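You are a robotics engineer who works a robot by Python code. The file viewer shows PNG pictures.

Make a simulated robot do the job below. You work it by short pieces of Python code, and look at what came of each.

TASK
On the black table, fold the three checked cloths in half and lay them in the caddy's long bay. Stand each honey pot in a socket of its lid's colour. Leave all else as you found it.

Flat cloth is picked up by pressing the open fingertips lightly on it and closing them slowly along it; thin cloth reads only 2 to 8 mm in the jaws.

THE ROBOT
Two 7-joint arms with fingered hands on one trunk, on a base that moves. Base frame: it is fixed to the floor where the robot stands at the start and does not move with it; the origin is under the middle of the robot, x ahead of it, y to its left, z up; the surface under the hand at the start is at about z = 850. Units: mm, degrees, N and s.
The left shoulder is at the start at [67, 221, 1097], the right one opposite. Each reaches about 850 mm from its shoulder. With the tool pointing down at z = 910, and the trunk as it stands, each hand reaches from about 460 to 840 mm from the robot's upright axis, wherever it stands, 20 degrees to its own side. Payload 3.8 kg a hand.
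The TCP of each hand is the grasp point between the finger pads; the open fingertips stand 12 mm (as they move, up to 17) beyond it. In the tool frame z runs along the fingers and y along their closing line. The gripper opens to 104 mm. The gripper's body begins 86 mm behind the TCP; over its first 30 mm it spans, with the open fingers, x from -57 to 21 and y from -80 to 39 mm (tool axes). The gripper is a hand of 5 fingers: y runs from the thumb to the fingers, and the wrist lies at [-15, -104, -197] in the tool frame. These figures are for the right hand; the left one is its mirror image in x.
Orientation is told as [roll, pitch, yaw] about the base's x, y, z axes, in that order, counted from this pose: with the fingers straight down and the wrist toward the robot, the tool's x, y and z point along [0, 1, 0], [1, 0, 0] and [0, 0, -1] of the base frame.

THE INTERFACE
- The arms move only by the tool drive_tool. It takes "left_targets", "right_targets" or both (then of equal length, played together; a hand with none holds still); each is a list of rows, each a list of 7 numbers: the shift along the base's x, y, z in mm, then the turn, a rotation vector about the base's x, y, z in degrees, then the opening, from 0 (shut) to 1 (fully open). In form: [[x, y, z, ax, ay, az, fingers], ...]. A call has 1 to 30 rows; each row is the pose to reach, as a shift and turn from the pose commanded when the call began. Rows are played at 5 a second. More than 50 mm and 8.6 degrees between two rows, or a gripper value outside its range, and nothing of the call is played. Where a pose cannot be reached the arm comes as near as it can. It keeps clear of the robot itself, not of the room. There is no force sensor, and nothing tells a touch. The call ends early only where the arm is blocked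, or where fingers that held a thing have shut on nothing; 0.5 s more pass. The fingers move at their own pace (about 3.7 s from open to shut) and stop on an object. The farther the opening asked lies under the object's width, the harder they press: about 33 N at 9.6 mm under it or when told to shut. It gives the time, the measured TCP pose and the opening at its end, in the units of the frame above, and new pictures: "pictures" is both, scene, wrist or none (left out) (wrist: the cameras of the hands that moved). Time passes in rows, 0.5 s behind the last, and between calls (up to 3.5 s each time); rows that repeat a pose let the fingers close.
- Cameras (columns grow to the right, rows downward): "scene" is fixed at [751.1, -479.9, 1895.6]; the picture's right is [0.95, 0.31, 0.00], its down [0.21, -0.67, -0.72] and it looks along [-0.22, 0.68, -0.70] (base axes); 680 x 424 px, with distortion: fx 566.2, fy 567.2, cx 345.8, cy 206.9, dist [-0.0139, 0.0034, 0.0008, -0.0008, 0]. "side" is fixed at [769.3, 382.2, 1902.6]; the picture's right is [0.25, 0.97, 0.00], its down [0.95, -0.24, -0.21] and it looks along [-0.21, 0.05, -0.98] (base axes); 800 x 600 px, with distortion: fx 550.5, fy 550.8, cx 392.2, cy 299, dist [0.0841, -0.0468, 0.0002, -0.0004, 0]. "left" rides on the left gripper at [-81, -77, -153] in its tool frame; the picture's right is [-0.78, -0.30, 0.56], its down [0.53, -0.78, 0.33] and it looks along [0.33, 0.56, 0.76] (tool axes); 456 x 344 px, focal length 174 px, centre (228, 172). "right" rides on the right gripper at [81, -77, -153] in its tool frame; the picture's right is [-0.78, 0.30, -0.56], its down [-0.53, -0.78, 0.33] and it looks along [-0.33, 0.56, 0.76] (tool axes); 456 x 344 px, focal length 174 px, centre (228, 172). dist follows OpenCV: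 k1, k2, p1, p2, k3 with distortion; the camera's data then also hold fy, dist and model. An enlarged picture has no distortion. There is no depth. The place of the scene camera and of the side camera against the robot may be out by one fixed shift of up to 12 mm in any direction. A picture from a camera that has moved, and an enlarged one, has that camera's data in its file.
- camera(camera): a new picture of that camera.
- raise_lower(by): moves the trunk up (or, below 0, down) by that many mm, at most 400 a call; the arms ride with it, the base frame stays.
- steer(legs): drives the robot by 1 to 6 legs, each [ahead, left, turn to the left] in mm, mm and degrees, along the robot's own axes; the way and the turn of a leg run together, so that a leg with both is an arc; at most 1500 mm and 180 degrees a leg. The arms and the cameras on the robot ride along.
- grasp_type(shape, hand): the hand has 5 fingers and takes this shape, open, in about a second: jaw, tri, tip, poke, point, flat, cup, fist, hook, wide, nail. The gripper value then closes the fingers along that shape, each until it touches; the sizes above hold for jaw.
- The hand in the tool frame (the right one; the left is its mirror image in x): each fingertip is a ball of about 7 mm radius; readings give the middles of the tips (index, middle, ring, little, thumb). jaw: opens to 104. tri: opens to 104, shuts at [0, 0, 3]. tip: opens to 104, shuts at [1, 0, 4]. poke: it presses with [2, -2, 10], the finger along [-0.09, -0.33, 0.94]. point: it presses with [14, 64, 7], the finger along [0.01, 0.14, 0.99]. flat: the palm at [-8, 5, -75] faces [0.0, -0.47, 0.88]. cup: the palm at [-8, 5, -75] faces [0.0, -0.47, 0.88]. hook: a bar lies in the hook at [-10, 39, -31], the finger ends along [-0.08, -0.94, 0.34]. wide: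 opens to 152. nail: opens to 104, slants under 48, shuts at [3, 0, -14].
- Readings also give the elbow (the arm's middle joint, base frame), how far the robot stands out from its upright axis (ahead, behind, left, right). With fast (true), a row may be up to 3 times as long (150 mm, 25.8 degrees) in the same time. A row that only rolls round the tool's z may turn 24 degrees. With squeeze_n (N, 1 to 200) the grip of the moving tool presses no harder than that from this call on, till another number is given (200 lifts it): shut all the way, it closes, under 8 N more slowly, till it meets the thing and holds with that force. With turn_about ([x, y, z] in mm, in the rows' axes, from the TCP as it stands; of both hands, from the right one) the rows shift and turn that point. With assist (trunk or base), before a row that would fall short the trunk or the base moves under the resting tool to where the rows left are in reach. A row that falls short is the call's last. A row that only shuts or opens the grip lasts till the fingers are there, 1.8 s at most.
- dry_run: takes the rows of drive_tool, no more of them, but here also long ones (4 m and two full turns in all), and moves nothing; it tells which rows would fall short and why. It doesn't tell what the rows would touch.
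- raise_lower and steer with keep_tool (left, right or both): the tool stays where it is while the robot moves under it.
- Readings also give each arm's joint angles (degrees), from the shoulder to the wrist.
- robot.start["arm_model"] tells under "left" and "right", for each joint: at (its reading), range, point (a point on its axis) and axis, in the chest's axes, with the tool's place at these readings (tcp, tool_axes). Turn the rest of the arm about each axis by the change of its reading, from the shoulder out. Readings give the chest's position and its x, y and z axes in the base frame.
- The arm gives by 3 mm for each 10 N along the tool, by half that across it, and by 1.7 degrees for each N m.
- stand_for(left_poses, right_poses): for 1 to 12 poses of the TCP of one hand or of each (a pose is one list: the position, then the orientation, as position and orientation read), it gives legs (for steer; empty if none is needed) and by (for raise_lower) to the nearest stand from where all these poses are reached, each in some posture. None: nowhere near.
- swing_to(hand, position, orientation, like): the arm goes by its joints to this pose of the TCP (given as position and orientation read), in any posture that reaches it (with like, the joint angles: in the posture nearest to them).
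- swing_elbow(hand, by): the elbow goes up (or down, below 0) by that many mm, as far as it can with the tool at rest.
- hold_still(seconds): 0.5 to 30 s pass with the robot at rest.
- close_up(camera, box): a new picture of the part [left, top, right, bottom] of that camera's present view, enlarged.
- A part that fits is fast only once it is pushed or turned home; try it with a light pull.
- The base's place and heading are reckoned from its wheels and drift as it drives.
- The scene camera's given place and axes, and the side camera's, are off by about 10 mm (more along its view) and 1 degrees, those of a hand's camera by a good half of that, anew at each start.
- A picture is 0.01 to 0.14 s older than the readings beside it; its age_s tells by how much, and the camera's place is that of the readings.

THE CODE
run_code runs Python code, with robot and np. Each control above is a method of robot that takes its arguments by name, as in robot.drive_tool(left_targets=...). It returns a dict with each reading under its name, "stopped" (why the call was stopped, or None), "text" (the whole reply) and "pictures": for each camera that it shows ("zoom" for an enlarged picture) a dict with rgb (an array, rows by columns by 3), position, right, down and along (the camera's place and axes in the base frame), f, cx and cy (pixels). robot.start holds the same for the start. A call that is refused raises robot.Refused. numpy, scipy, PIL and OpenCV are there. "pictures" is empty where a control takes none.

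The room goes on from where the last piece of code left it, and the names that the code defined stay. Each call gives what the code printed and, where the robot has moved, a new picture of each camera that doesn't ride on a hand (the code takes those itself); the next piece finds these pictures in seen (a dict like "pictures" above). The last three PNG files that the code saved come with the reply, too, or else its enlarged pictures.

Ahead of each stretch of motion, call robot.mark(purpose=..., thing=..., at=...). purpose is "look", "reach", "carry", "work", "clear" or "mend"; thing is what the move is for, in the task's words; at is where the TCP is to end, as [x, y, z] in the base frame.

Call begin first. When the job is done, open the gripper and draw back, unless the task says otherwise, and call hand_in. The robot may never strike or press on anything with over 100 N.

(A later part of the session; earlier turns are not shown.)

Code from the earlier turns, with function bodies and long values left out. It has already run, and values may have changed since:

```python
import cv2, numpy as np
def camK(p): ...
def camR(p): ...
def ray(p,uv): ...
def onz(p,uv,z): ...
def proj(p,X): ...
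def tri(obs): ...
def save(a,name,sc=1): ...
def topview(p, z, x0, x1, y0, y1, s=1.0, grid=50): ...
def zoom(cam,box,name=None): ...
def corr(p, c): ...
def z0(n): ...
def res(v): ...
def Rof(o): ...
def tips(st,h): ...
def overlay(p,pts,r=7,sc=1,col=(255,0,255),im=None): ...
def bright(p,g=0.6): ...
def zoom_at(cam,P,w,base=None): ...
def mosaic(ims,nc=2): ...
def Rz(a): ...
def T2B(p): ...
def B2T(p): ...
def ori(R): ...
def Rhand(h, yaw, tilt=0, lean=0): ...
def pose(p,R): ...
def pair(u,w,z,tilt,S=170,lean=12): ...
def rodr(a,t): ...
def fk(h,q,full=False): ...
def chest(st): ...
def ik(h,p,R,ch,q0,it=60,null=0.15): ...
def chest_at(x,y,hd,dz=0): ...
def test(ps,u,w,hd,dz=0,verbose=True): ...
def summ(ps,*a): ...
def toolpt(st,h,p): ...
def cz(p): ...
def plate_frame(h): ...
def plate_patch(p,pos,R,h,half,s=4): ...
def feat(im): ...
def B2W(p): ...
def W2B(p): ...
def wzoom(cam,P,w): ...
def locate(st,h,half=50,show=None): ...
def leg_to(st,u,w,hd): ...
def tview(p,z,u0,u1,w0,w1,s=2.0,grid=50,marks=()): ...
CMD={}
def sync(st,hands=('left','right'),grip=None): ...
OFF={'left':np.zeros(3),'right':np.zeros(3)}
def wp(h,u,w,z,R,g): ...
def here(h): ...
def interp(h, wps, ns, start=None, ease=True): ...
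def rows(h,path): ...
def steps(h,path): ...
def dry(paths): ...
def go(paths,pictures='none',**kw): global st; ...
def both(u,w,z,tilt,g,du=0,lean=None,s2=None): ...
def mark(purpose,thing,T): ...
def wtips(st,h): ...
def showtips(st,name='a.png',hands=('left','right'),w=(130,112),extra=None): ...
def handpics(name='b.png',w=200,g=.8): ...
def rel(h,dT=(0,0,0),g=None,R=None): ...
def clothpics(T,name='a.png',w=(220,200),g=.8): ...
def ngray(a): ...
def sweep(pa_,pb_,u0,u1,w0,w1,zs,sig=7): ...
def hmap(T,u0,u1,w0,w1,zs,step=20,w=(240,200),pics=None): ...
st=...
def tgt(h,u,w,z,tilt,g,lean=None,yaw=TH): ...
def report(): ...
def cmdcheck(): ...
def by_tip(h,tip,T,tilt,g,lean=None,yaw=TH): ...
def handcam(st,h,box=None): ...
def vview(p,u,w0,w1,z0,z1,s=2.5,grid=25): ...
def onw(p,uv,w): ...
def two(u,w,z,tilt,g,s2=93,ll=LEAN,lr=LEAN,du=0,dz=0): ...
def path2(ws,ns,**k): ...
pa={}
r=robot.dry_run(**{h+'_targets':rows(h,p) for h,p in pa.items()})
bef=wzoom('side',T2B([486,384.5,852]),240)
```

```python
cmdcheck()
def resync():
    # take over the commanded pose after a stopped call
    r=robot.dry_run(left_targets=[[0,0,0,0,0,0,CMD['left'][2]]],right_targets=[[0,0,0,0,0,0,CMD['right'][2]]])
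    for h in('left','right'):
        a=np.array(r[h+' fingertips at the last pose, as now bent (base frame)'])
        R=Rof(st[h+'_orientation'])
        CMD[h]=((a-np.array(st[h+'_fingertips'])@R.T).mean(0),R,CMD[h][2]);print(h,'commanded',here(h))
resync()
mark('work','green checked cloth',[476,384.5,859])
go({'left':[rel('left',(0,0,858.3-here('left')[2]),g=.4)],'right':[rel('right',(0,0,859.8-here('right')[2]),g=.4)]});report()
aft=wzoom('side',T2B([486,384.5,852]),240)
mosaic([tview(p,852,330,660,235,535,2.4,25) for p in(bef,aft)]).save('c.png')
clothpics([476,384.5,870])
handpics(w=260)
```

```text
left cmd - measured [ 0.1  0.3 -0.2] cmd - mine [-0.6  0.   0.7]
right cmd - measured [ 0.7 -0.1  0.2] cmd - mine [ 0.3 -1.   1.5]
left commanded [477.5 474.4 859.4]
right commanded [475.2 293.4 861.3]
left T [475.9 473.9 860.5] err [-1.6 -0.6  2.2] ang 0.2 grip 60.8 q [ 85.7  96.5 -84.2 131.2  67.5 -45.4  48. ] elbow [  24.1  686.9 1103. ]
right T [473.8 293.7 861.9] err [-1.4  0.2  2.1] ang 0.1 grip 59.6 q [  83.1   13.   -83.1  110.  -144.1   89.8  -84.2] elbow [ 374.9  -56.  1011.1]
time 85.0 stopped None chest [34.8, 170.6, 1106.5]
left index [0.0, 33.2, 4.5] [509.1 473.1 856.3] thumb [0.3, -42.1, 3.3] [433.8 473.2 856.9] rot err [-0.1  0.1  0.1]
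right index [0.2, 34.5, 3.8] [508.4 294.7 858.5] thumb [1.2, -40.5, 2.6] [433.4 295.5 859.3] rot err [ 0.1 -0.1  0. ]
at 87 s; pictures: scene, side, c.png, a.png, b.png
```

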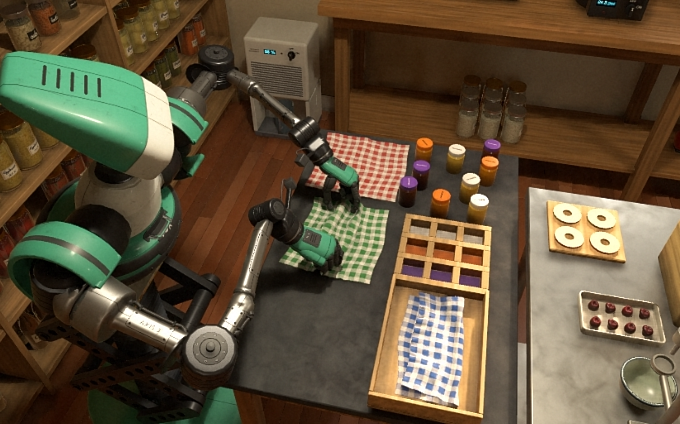

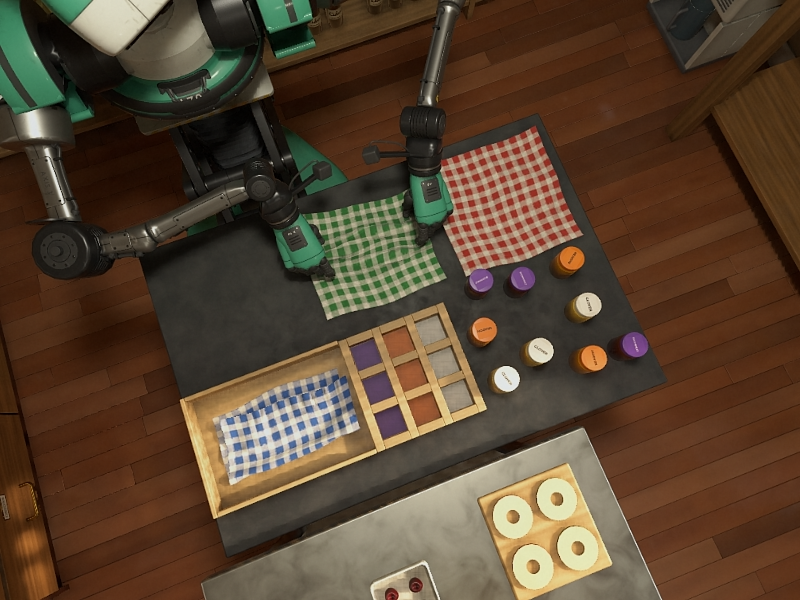

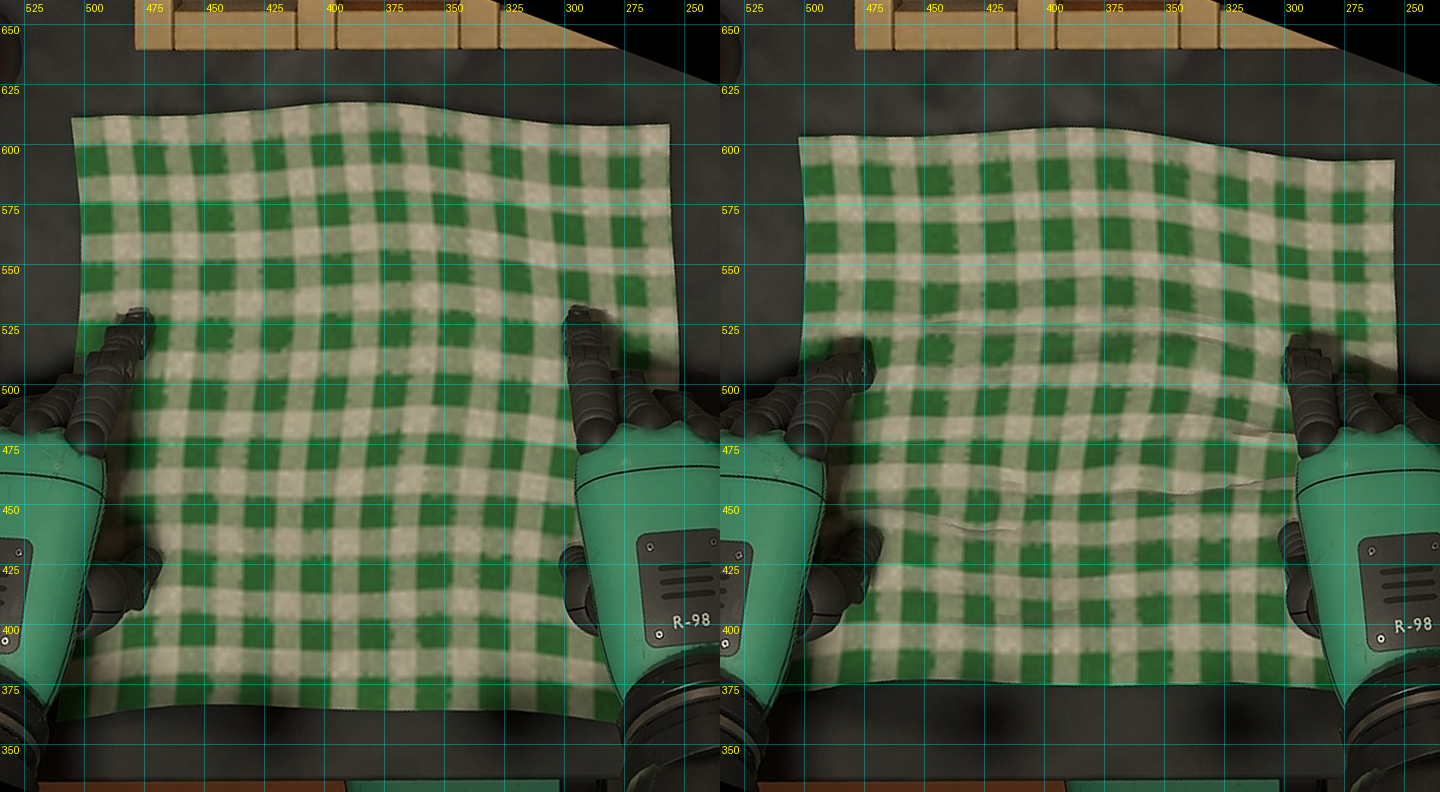

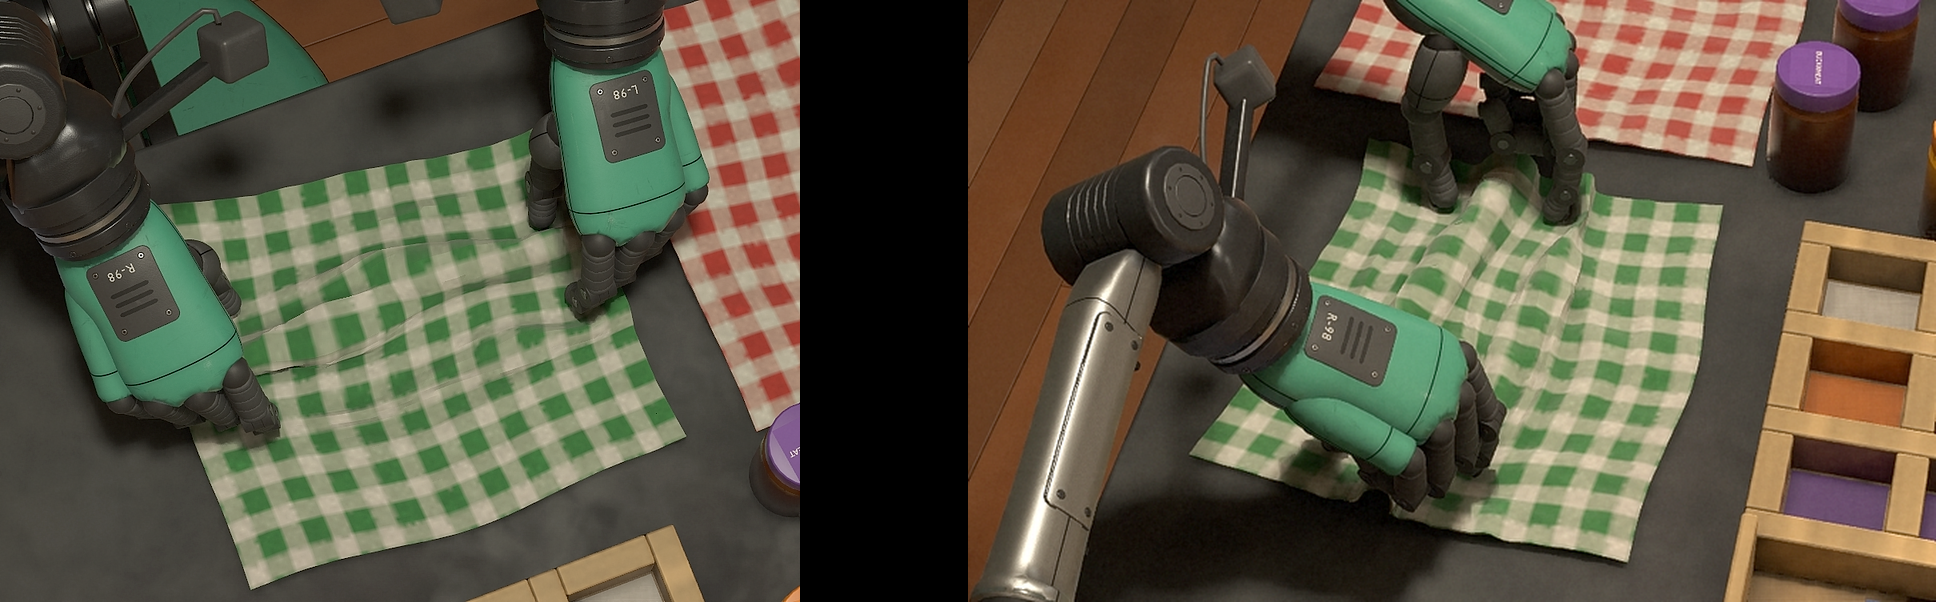

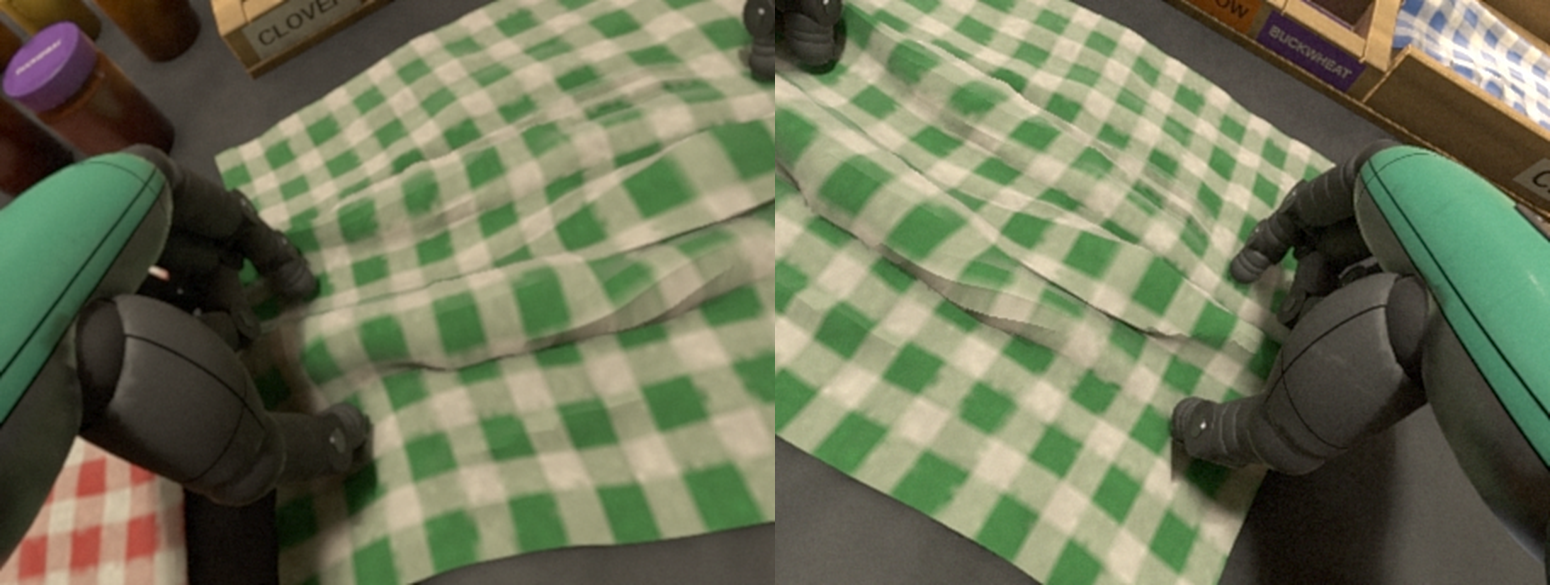

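```python
r=robot.camera(camera='side');print(r['text'][:900])
aft=wzoom('side',T2B([486,384.5,852]),240)
tview(aft,852,330,660,235,535,3,25).save('c.png')
clothpics([476,384.5,870],w=(190,160))
handpics(w=240)
```

```text
taken
at 87 s; pictures: c.png, a.png, b.png
```

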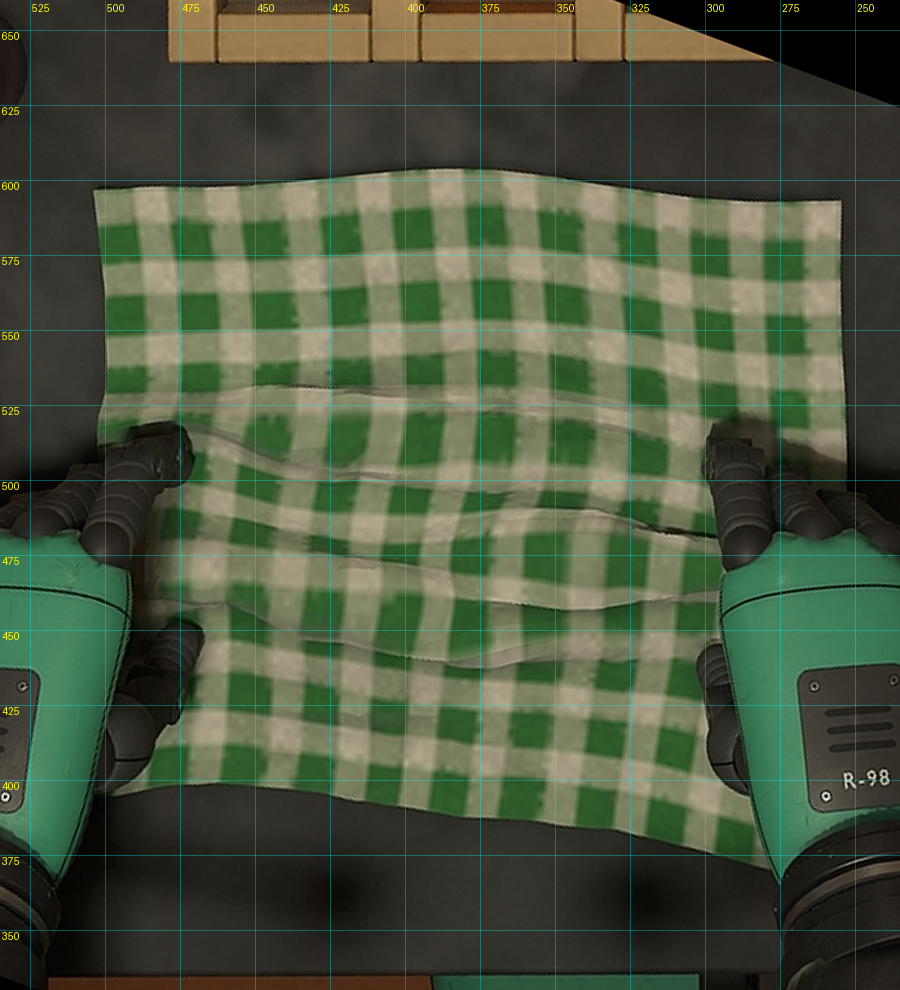

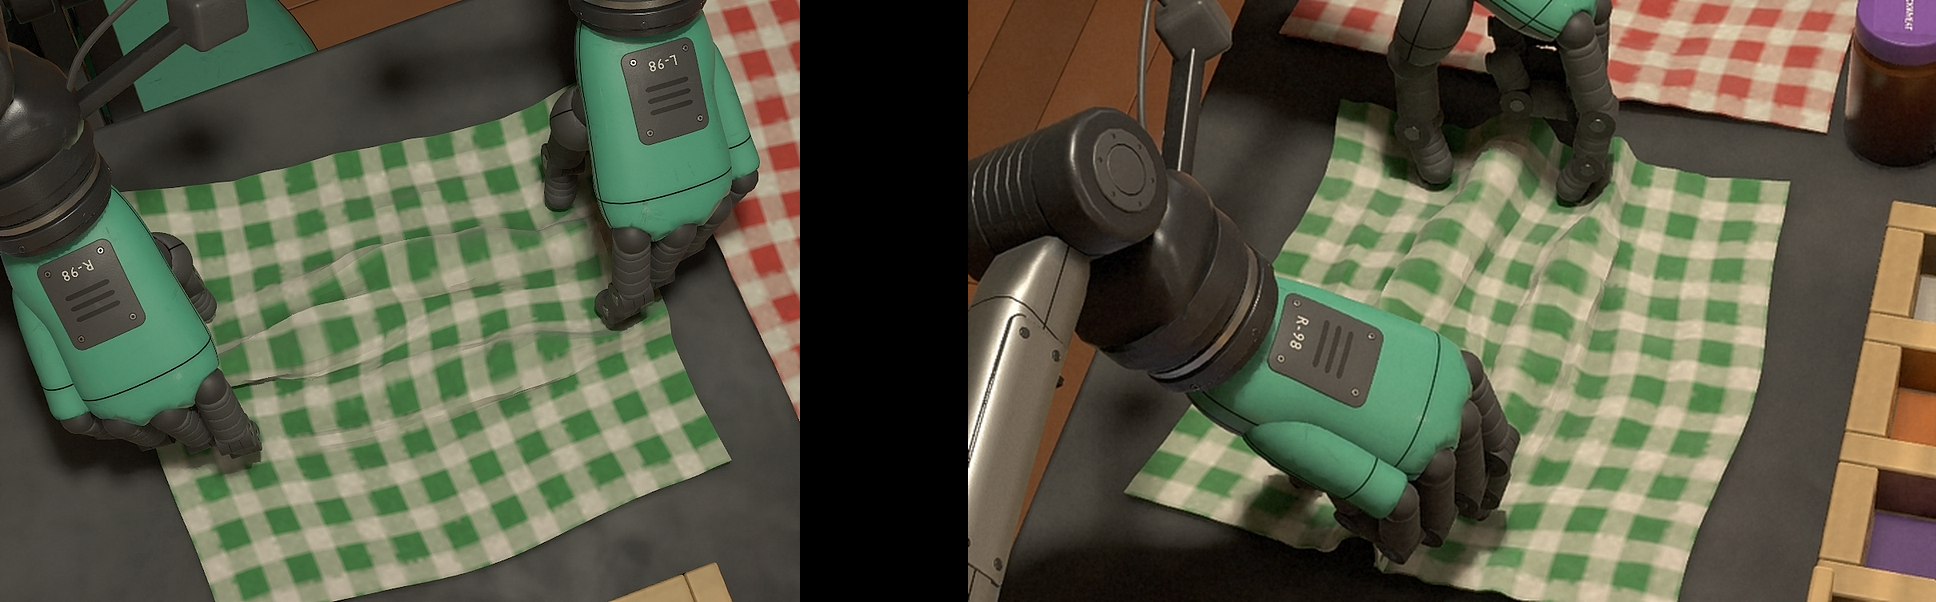

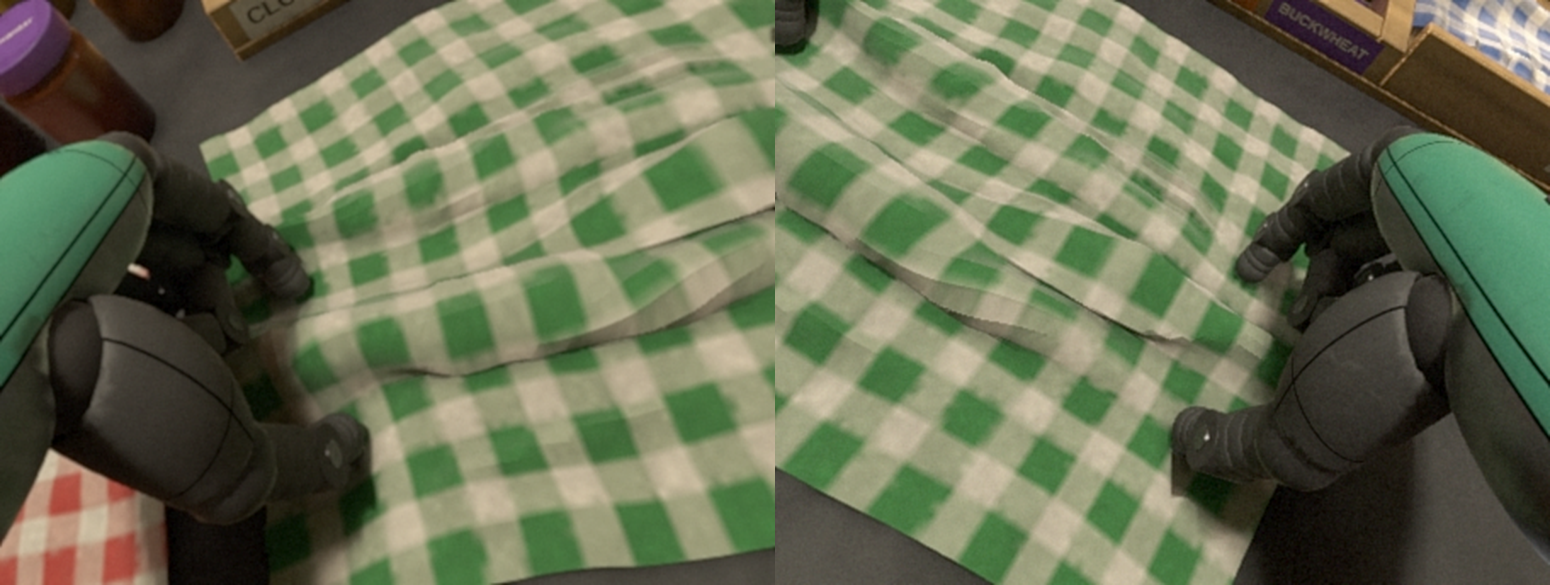

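```python
mark('mend','green checked cloth',[455,474.5,868])
t=[0.3,-37,3.3]
pa={'left':interp('left',[by_tip('left',t,[437,473.5,856],12,.58),by_tip('left',t,[416,473.5,856],12,.58)],[4,7]),
    'right':interp('right',[rel('right',(0,0,.9),g=0.),rel('right',(1.5,0,1.2),g=0.)],[1,10],ease=False)}
print(steps('left',pa['left']))
go(pa);report()
aft=wzoom('side',T2B([486,384.5,852]),240)
tview(aft,852,330,660,235,535,3,25).save('c.png')
clothpics([476,384.5,870],w=(190,160))
handpics(w=240)
```

```text
(np.float64(4.1), np.float64(4.0))
left T [452.3 473.5 868.6] err [ 0.9 -0.3  1.7] ang 0.1 grip 60.8 q [ 83.6 107.9 -88.5 141.7  48.  -32.8  59.1] elbow [ -30.   675.1 1118. ]
right T [475.7 293.6 861.5] err [-1.   0.1  0.5] ang 0.1 grip 4.0 q [  83.2   13.   -83.1  109.8 -144.1   89.8  -84.3] elbow [ 375.   -57.2 1010.9]
time 89.3 stopped None chest [35.9, 171.3, 1106.6]
left index [-0.3, 37.1, 4.1] [489.5 472.4 872.4] thumb [-0.2, -38.8, 3.2] [415.  472.7 857.6] rot err [-0.   0.1  0. ]
right index [1.9, 2.4, 2.5] [478.2 296.  859.5] thumb [-1.3, -8.5, 2.1] [467.3 292.8 859.1] rot err [ 0.1 -0.1  0. ]
at 89 s; pictures: scene, side, c.png, a.png, b.png
```

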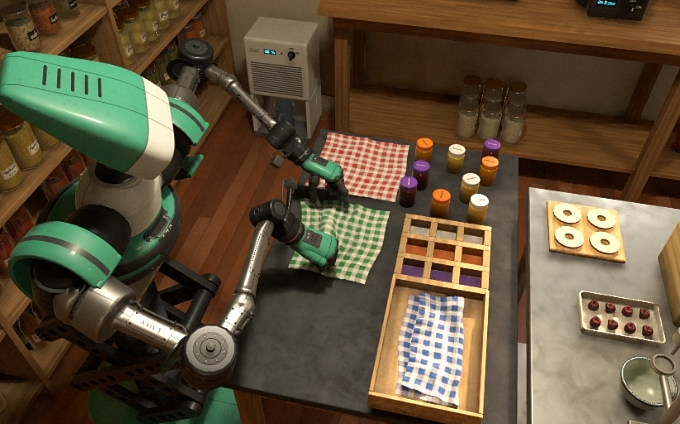

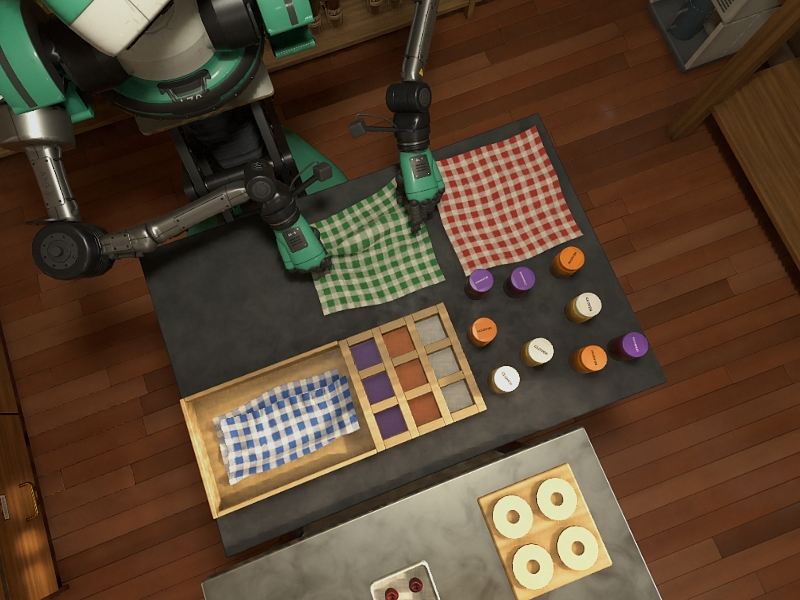

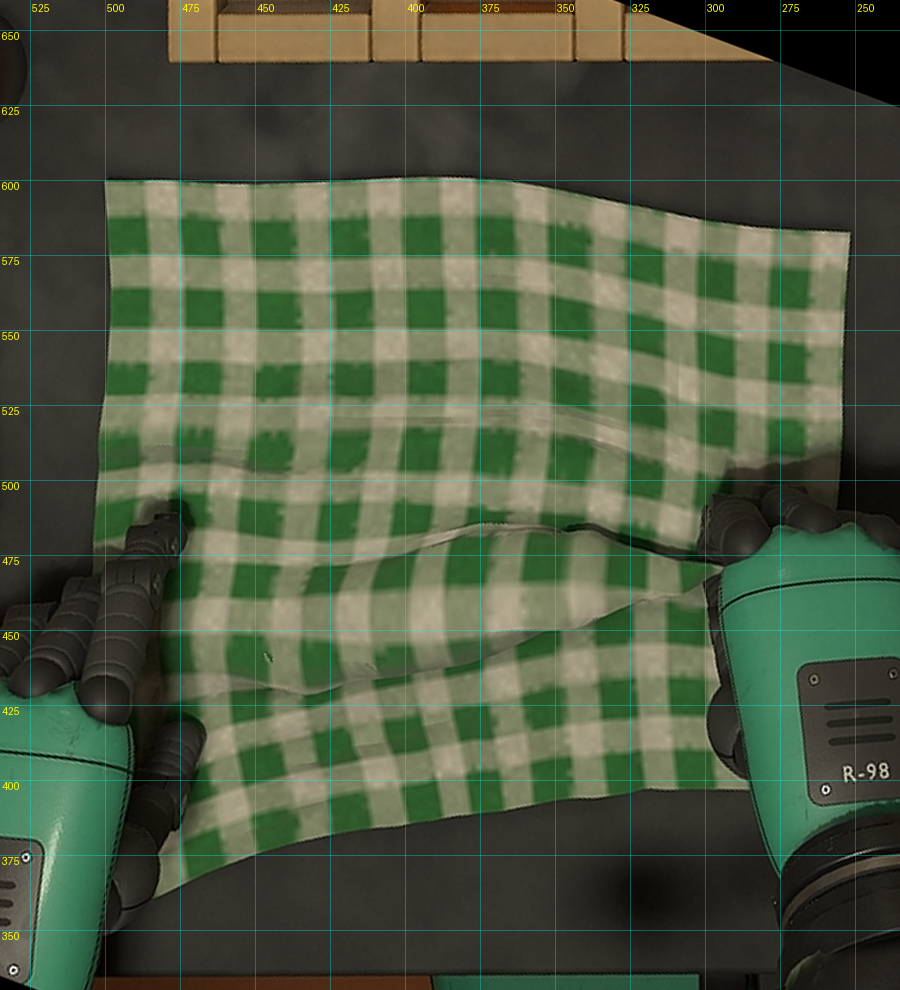

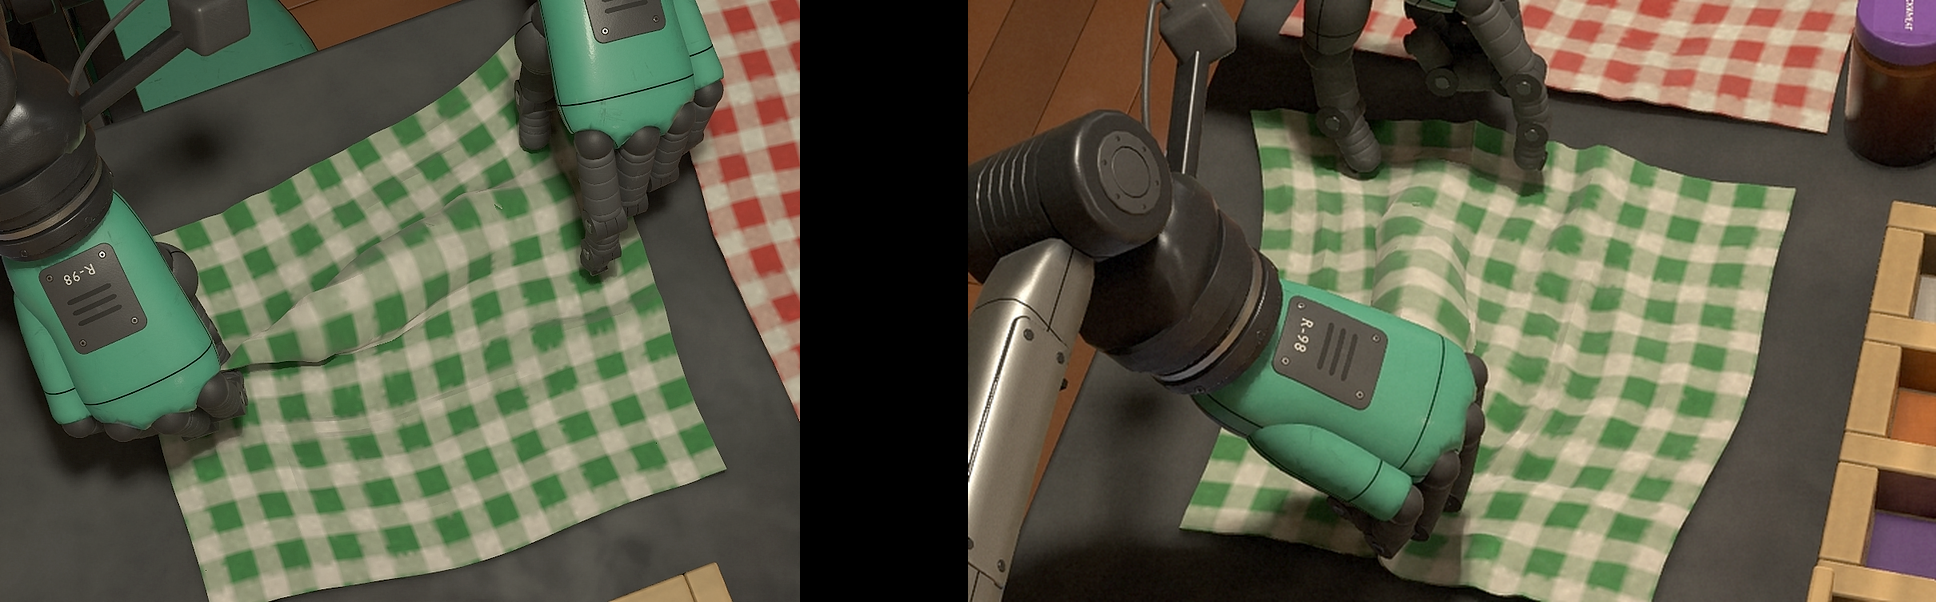

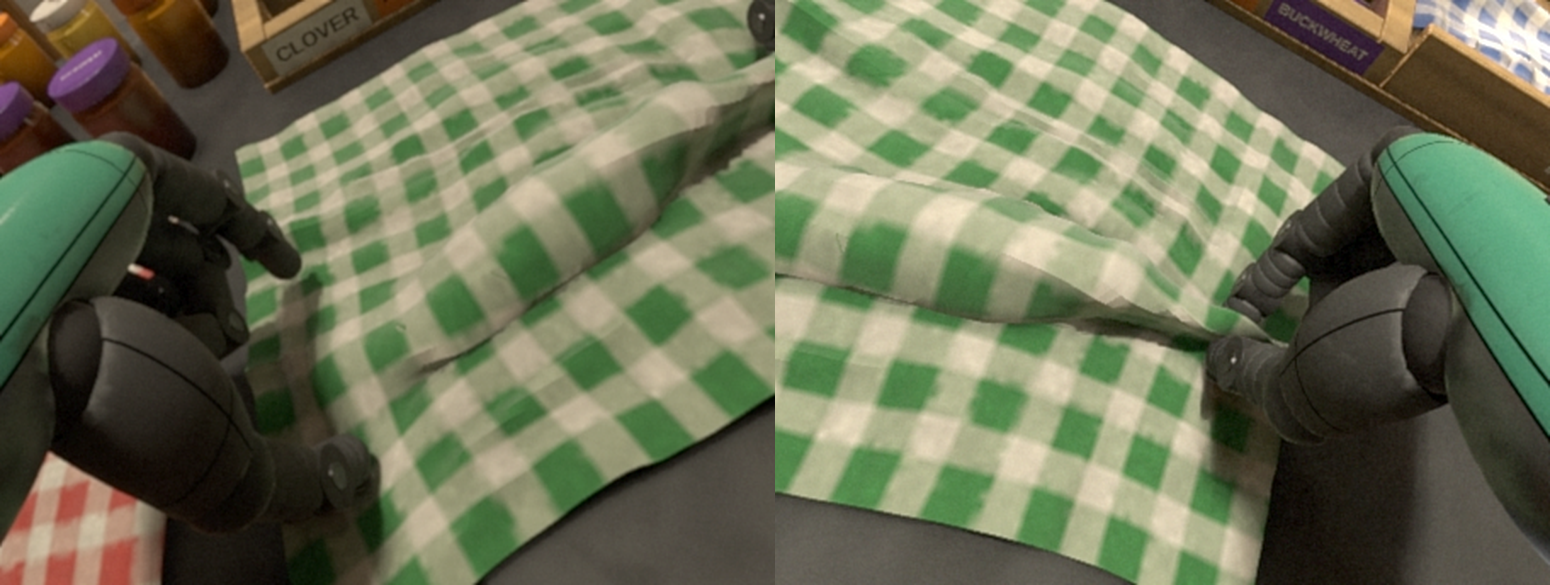

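```python
mark('work','green checked cloth',[467,473,860])
c=here('left')
pl=interp('left',[tgt('left',c[0]+3,473.5,876,8,.5),tgt('left',467,473,869,0.2,.49),tgt('left',467,473,859.5,0.2,.49)],[2,3,3])
pl+=[tgt('left',467,473,859.5,0.2,0.)]
pr=interp('right',[rel('right',(-3,0,14))],[8]);pr+=[pr[-1]]
print(steps('left',pl))
go({'left':pl,'right':pr});report()
aft=wzoom('side',T2B([486,384.5,852]),240)
tview(aft,852,330,660,235,535,3,25).save('c.png')
clothpics([476,384.5,870],w=(190,160))
handpics(w=240)
```

```text
(np.float64(6.2), np.float64(3.3))
left T [466.9 473.  859.8] err [-0.  -0.   0.3] ang 0.1 grip 2.2 q [ 81.9  98.1 -80.8 133.2  67.1 -45.4  48.5] elbow [  16.9  686.1 1107.1]
right T [473.1 293.5 874.4] err [-0.6  0.  -0.6] ang 0.1 grip 0.0 q [  84.3   12.8  -82.   110.6 -142.6   91.3  -84.4] elbow [ 377.1  -55.  1016.9]
time 94.1 stopped None chest [36.0, 171.4, 1106.5]
left index [-3.5, -1.8, 2.4] [465.2 469.  858.2] thumb [-0.7, -16.9, 2.3] [450.1 471.8 857.7] rot err [-0.   0.1  0. ]
right index [2.4, 2.3, 3.1] [475.4 296.5 871.9] thumb [-2.4, -11.5, 3.0] [461.6 291.8 870.9] rot err [-0.  -0.1 -0.1]
at 94 s; pictures: scene, side, c.png, a.png, b.png
```

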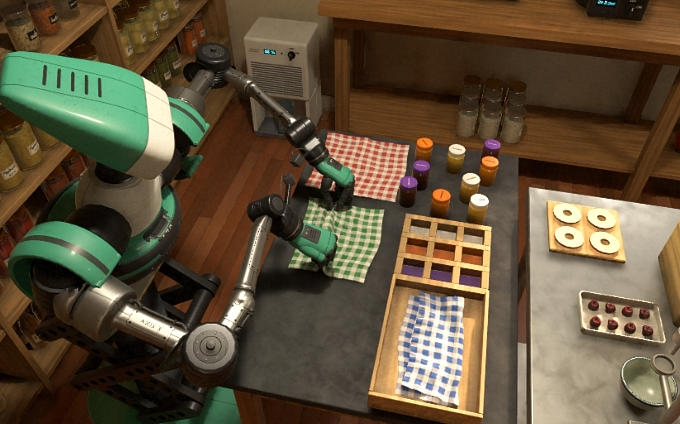

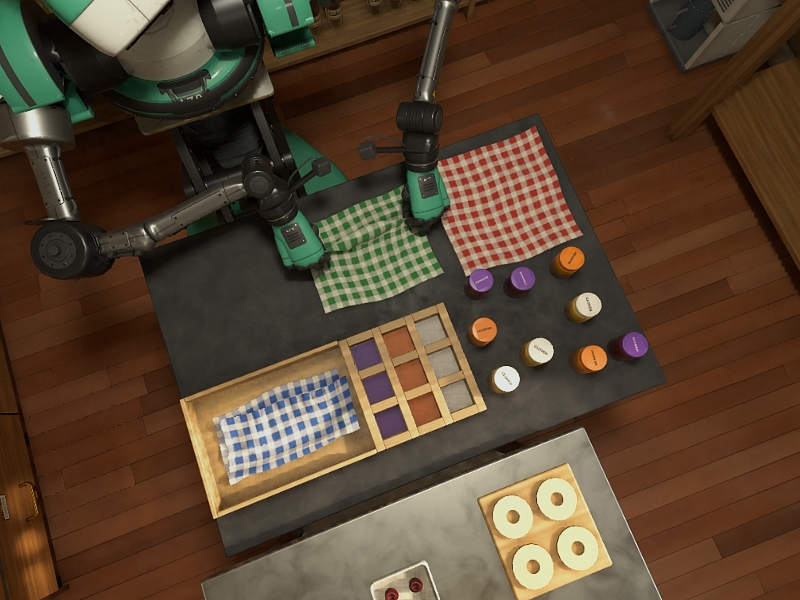

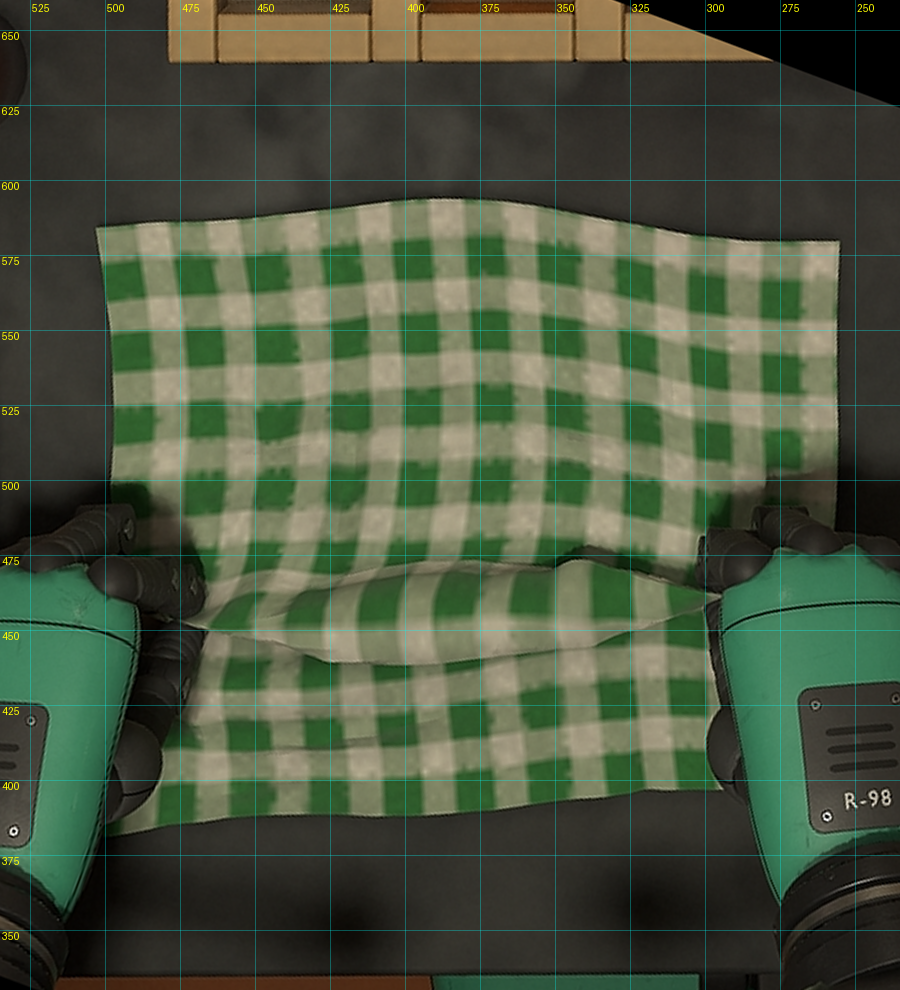

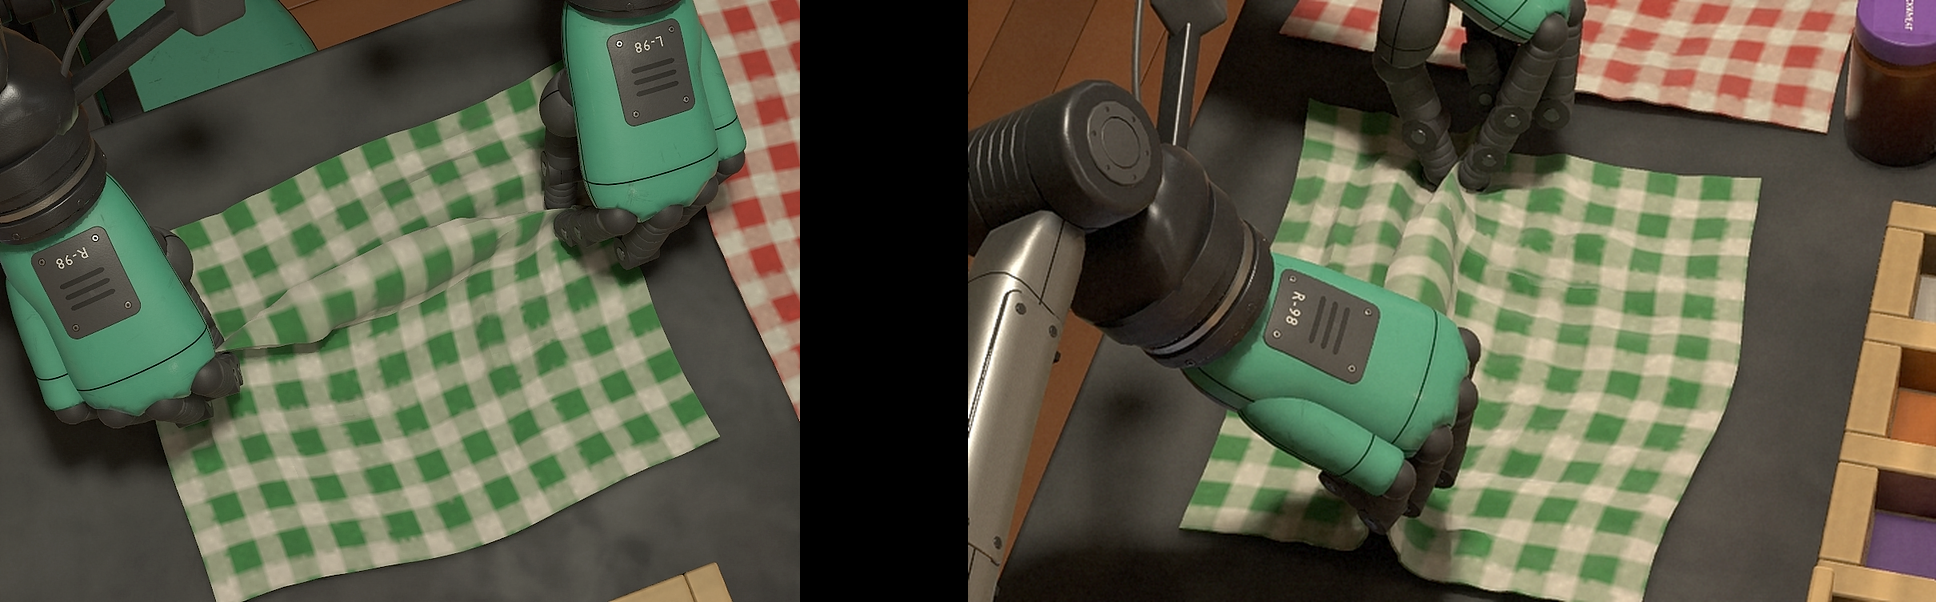

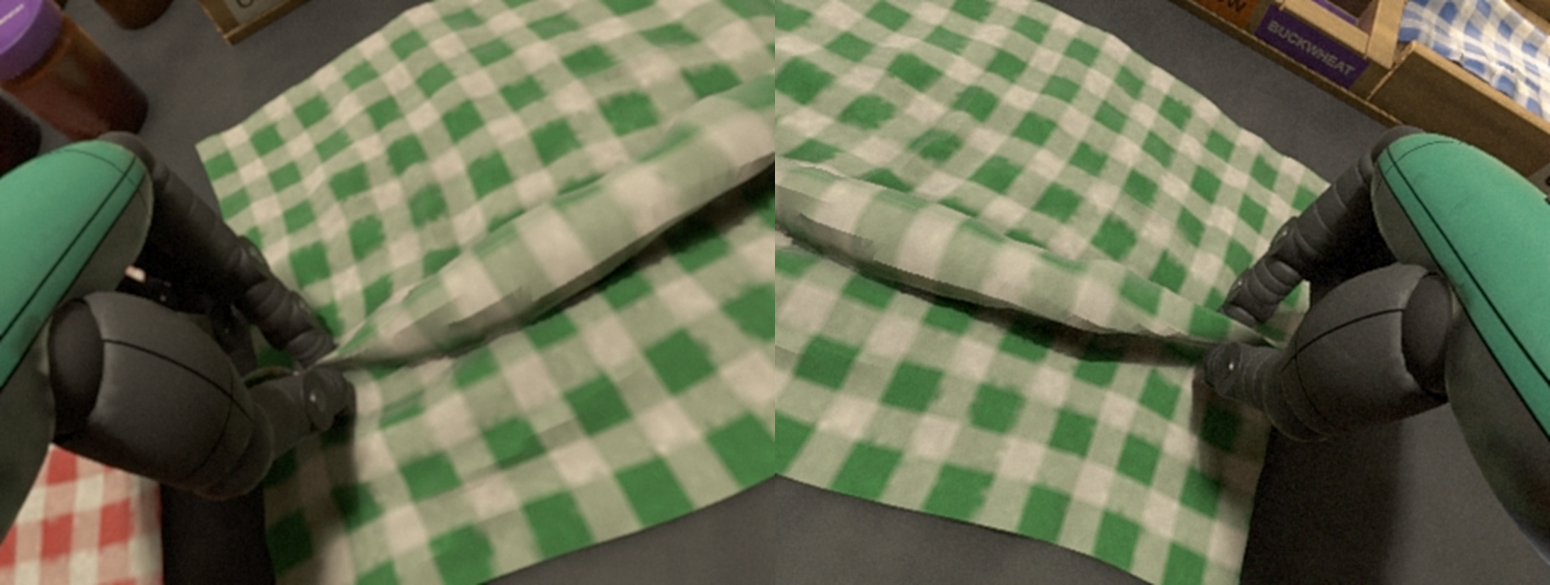

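```python
mark('mend','green checked cloth',[470,384,860])
pr=interp('right',[rel('right',(0,0,860.3-here('right')[2]))],[3])
pl=interp('left',[rel('left',(0,0,0))],[3])
pr+=[(pr[-1][0],pr[-1][1],.62)];pl+=[(pl[-1][0],pl[-1][1],.62)]
go({'left':pl,'right':pr});report()
aft=wzoom('side',T2B([486,384.5,852]),240)
tview(aft,852,330,660,235,535,3,25).save('c.png')
clothpics([476,384.5,870],w=(190,160))
```

```text
left T [467.2 472.8 860.4] err [ 0.3 -0.1  0.9] ang 0.0 grip 54.6 q [ 81.9  98.1 -80.8 133.2  67.1 -45.3  48.5] elbow [  16.9  686.1 1107.1]
right T [474.1 293.9 862. ] err [0.3 0.5 1.7] ang 0.2 grip 60.8 q [  83.4   13.   -83.3  110.1 -144.    89.9  -83.8] elbow [ 376.1  -55.8 1011.9]
time 96.6 stopped None chest [35.8, 171.2, 1106.6]
left index [-0.1, 37.3, 3.3] [504.5 472.1 857.3] thumb [0.4, -37.2, 3.0] [430.  472.6 857.3] rot err [-0. -0.  0.]
right index [-0.2, 38.6, 4.6] [512.7 294.6 857.7] thumb [1.0, -37.2, 3.7] [436.9 295.7 858.3] rot err [ 0.1 -0.1 -0.1]
at 97 s; pictures: scene, side, c.png, a.png
```

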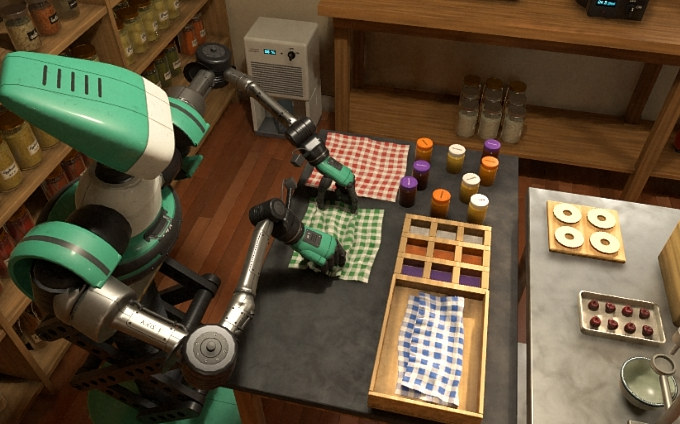

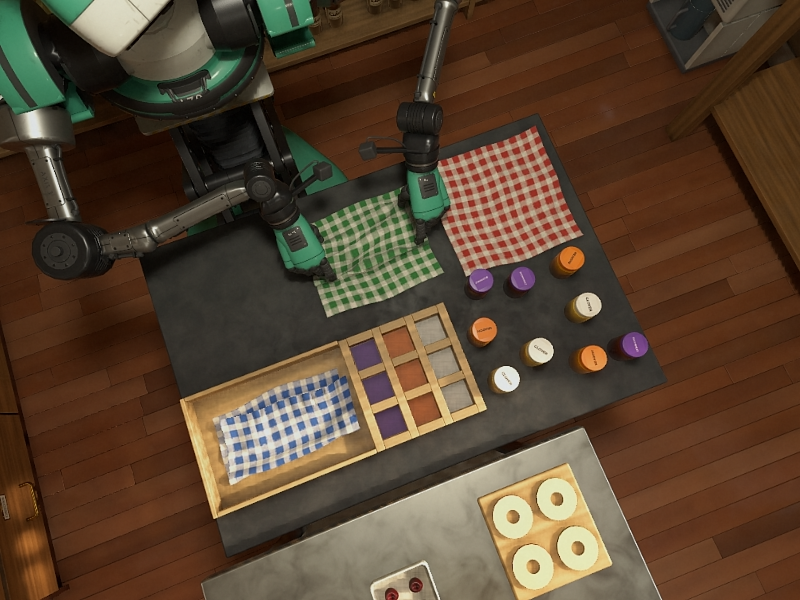

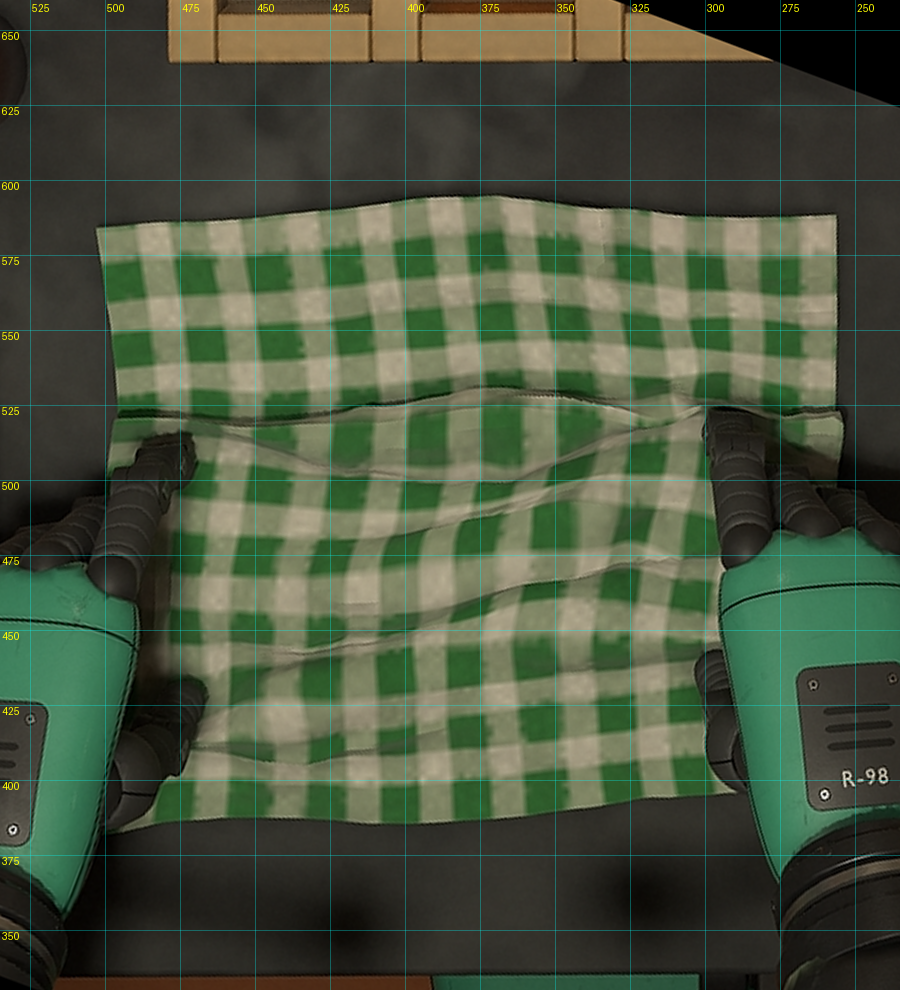

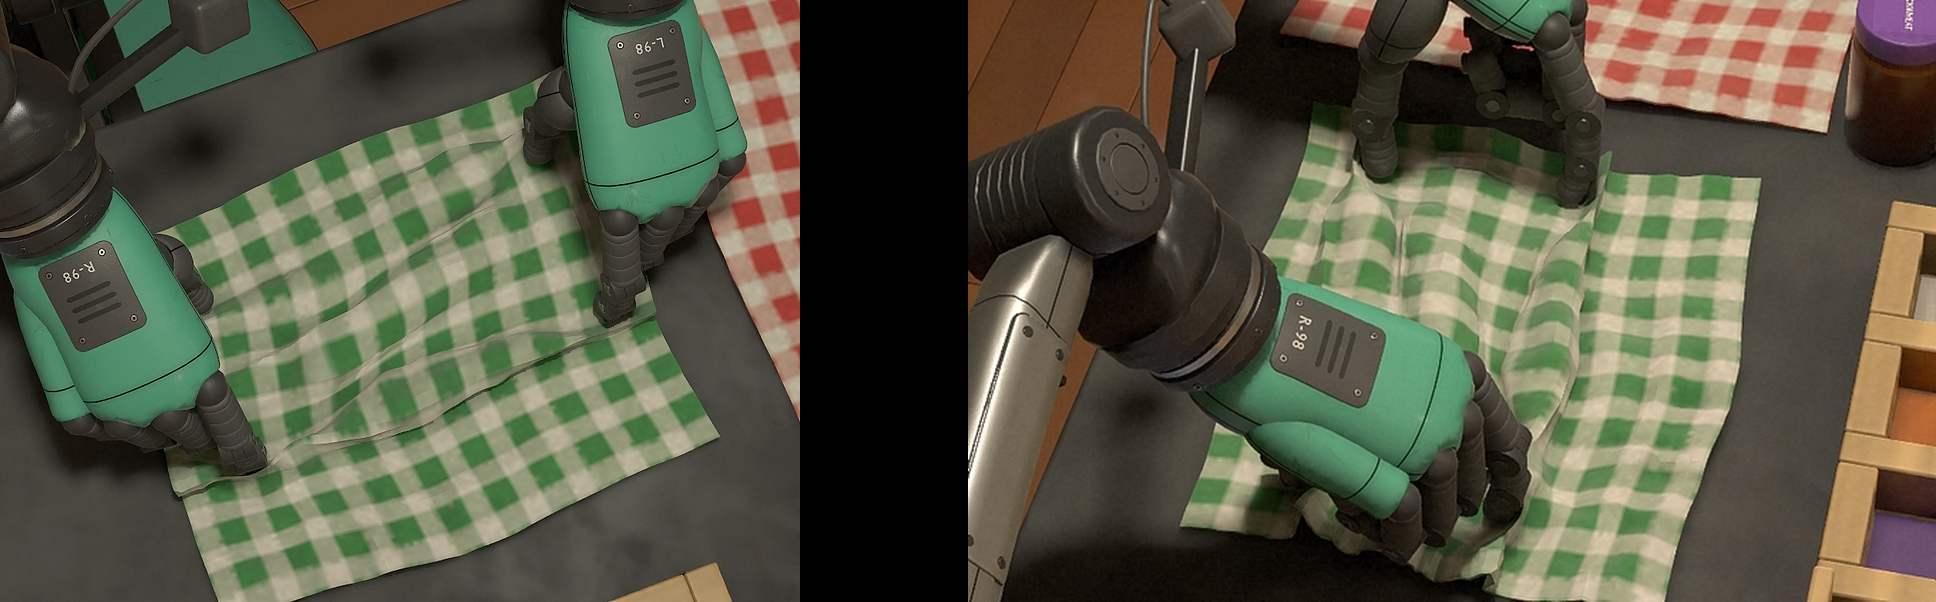

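```python
pa={}
for h,u0,w0,z_ in(('left',430,472.6,856.3),('right',437,295.7,857.0)):
    t=st[h+'_fingertips'][4]
    pa[h]=interp(h,[by_tip(h,t,[u0-2,w0,z_],6,.62),by_tip(h,t,[u0-24,w0,z_],6,.62)],[2,6]);print(steps(h,pa[h]))
go(pa);report()
aft=wzoom('side',T2B([486,384.5,852]),240)
tview(aft,852,330,660,235,535,3,25).save('c.png')
clothpics([476,384.5,870],w=(190,160))
handpics(w=240)
```

```text
(np.float64(5.1), np.float64(2.9))
(np.float64(5.1), np.float64(2.9))
left T [443.9 472.7 864.4] err [1.2 0.  1.2] ang 0.3 grip 63.6 q [ 80.7 106.5 -83.1 140.7  58.2 -38.   53.5] elbow [ -22.   677.8 1121. ]
right T [450.6 293.7 865.9] err [ 1.  -0.1  1.6] ang 0.1 grip 65.2 q [  86.9   12.9  -88.9  116.5 -148.1   92.4  -76.5] elbow [ 379.9  -54.8 1026. ]
time 99.3 stopped None chest [36.4, 171.0, 1106.2]
left index [0.0, 38.6, 4.4] [482.8 471.9 864.1] thumb [0.1, -38.8, 2.7] [405.6 472.2 857.8] rot err [0.2 0.1 0.2]
right index [-0.2, 38.6, 4.6] [489.5 294.5 865.4] thumb [0.0, -39.8, 2.6] [411.3 294.2 859.2] rot err [0.1 0.  0.1]
at 99 s; pictures: scene, side, c.png, a.png, b.png
```

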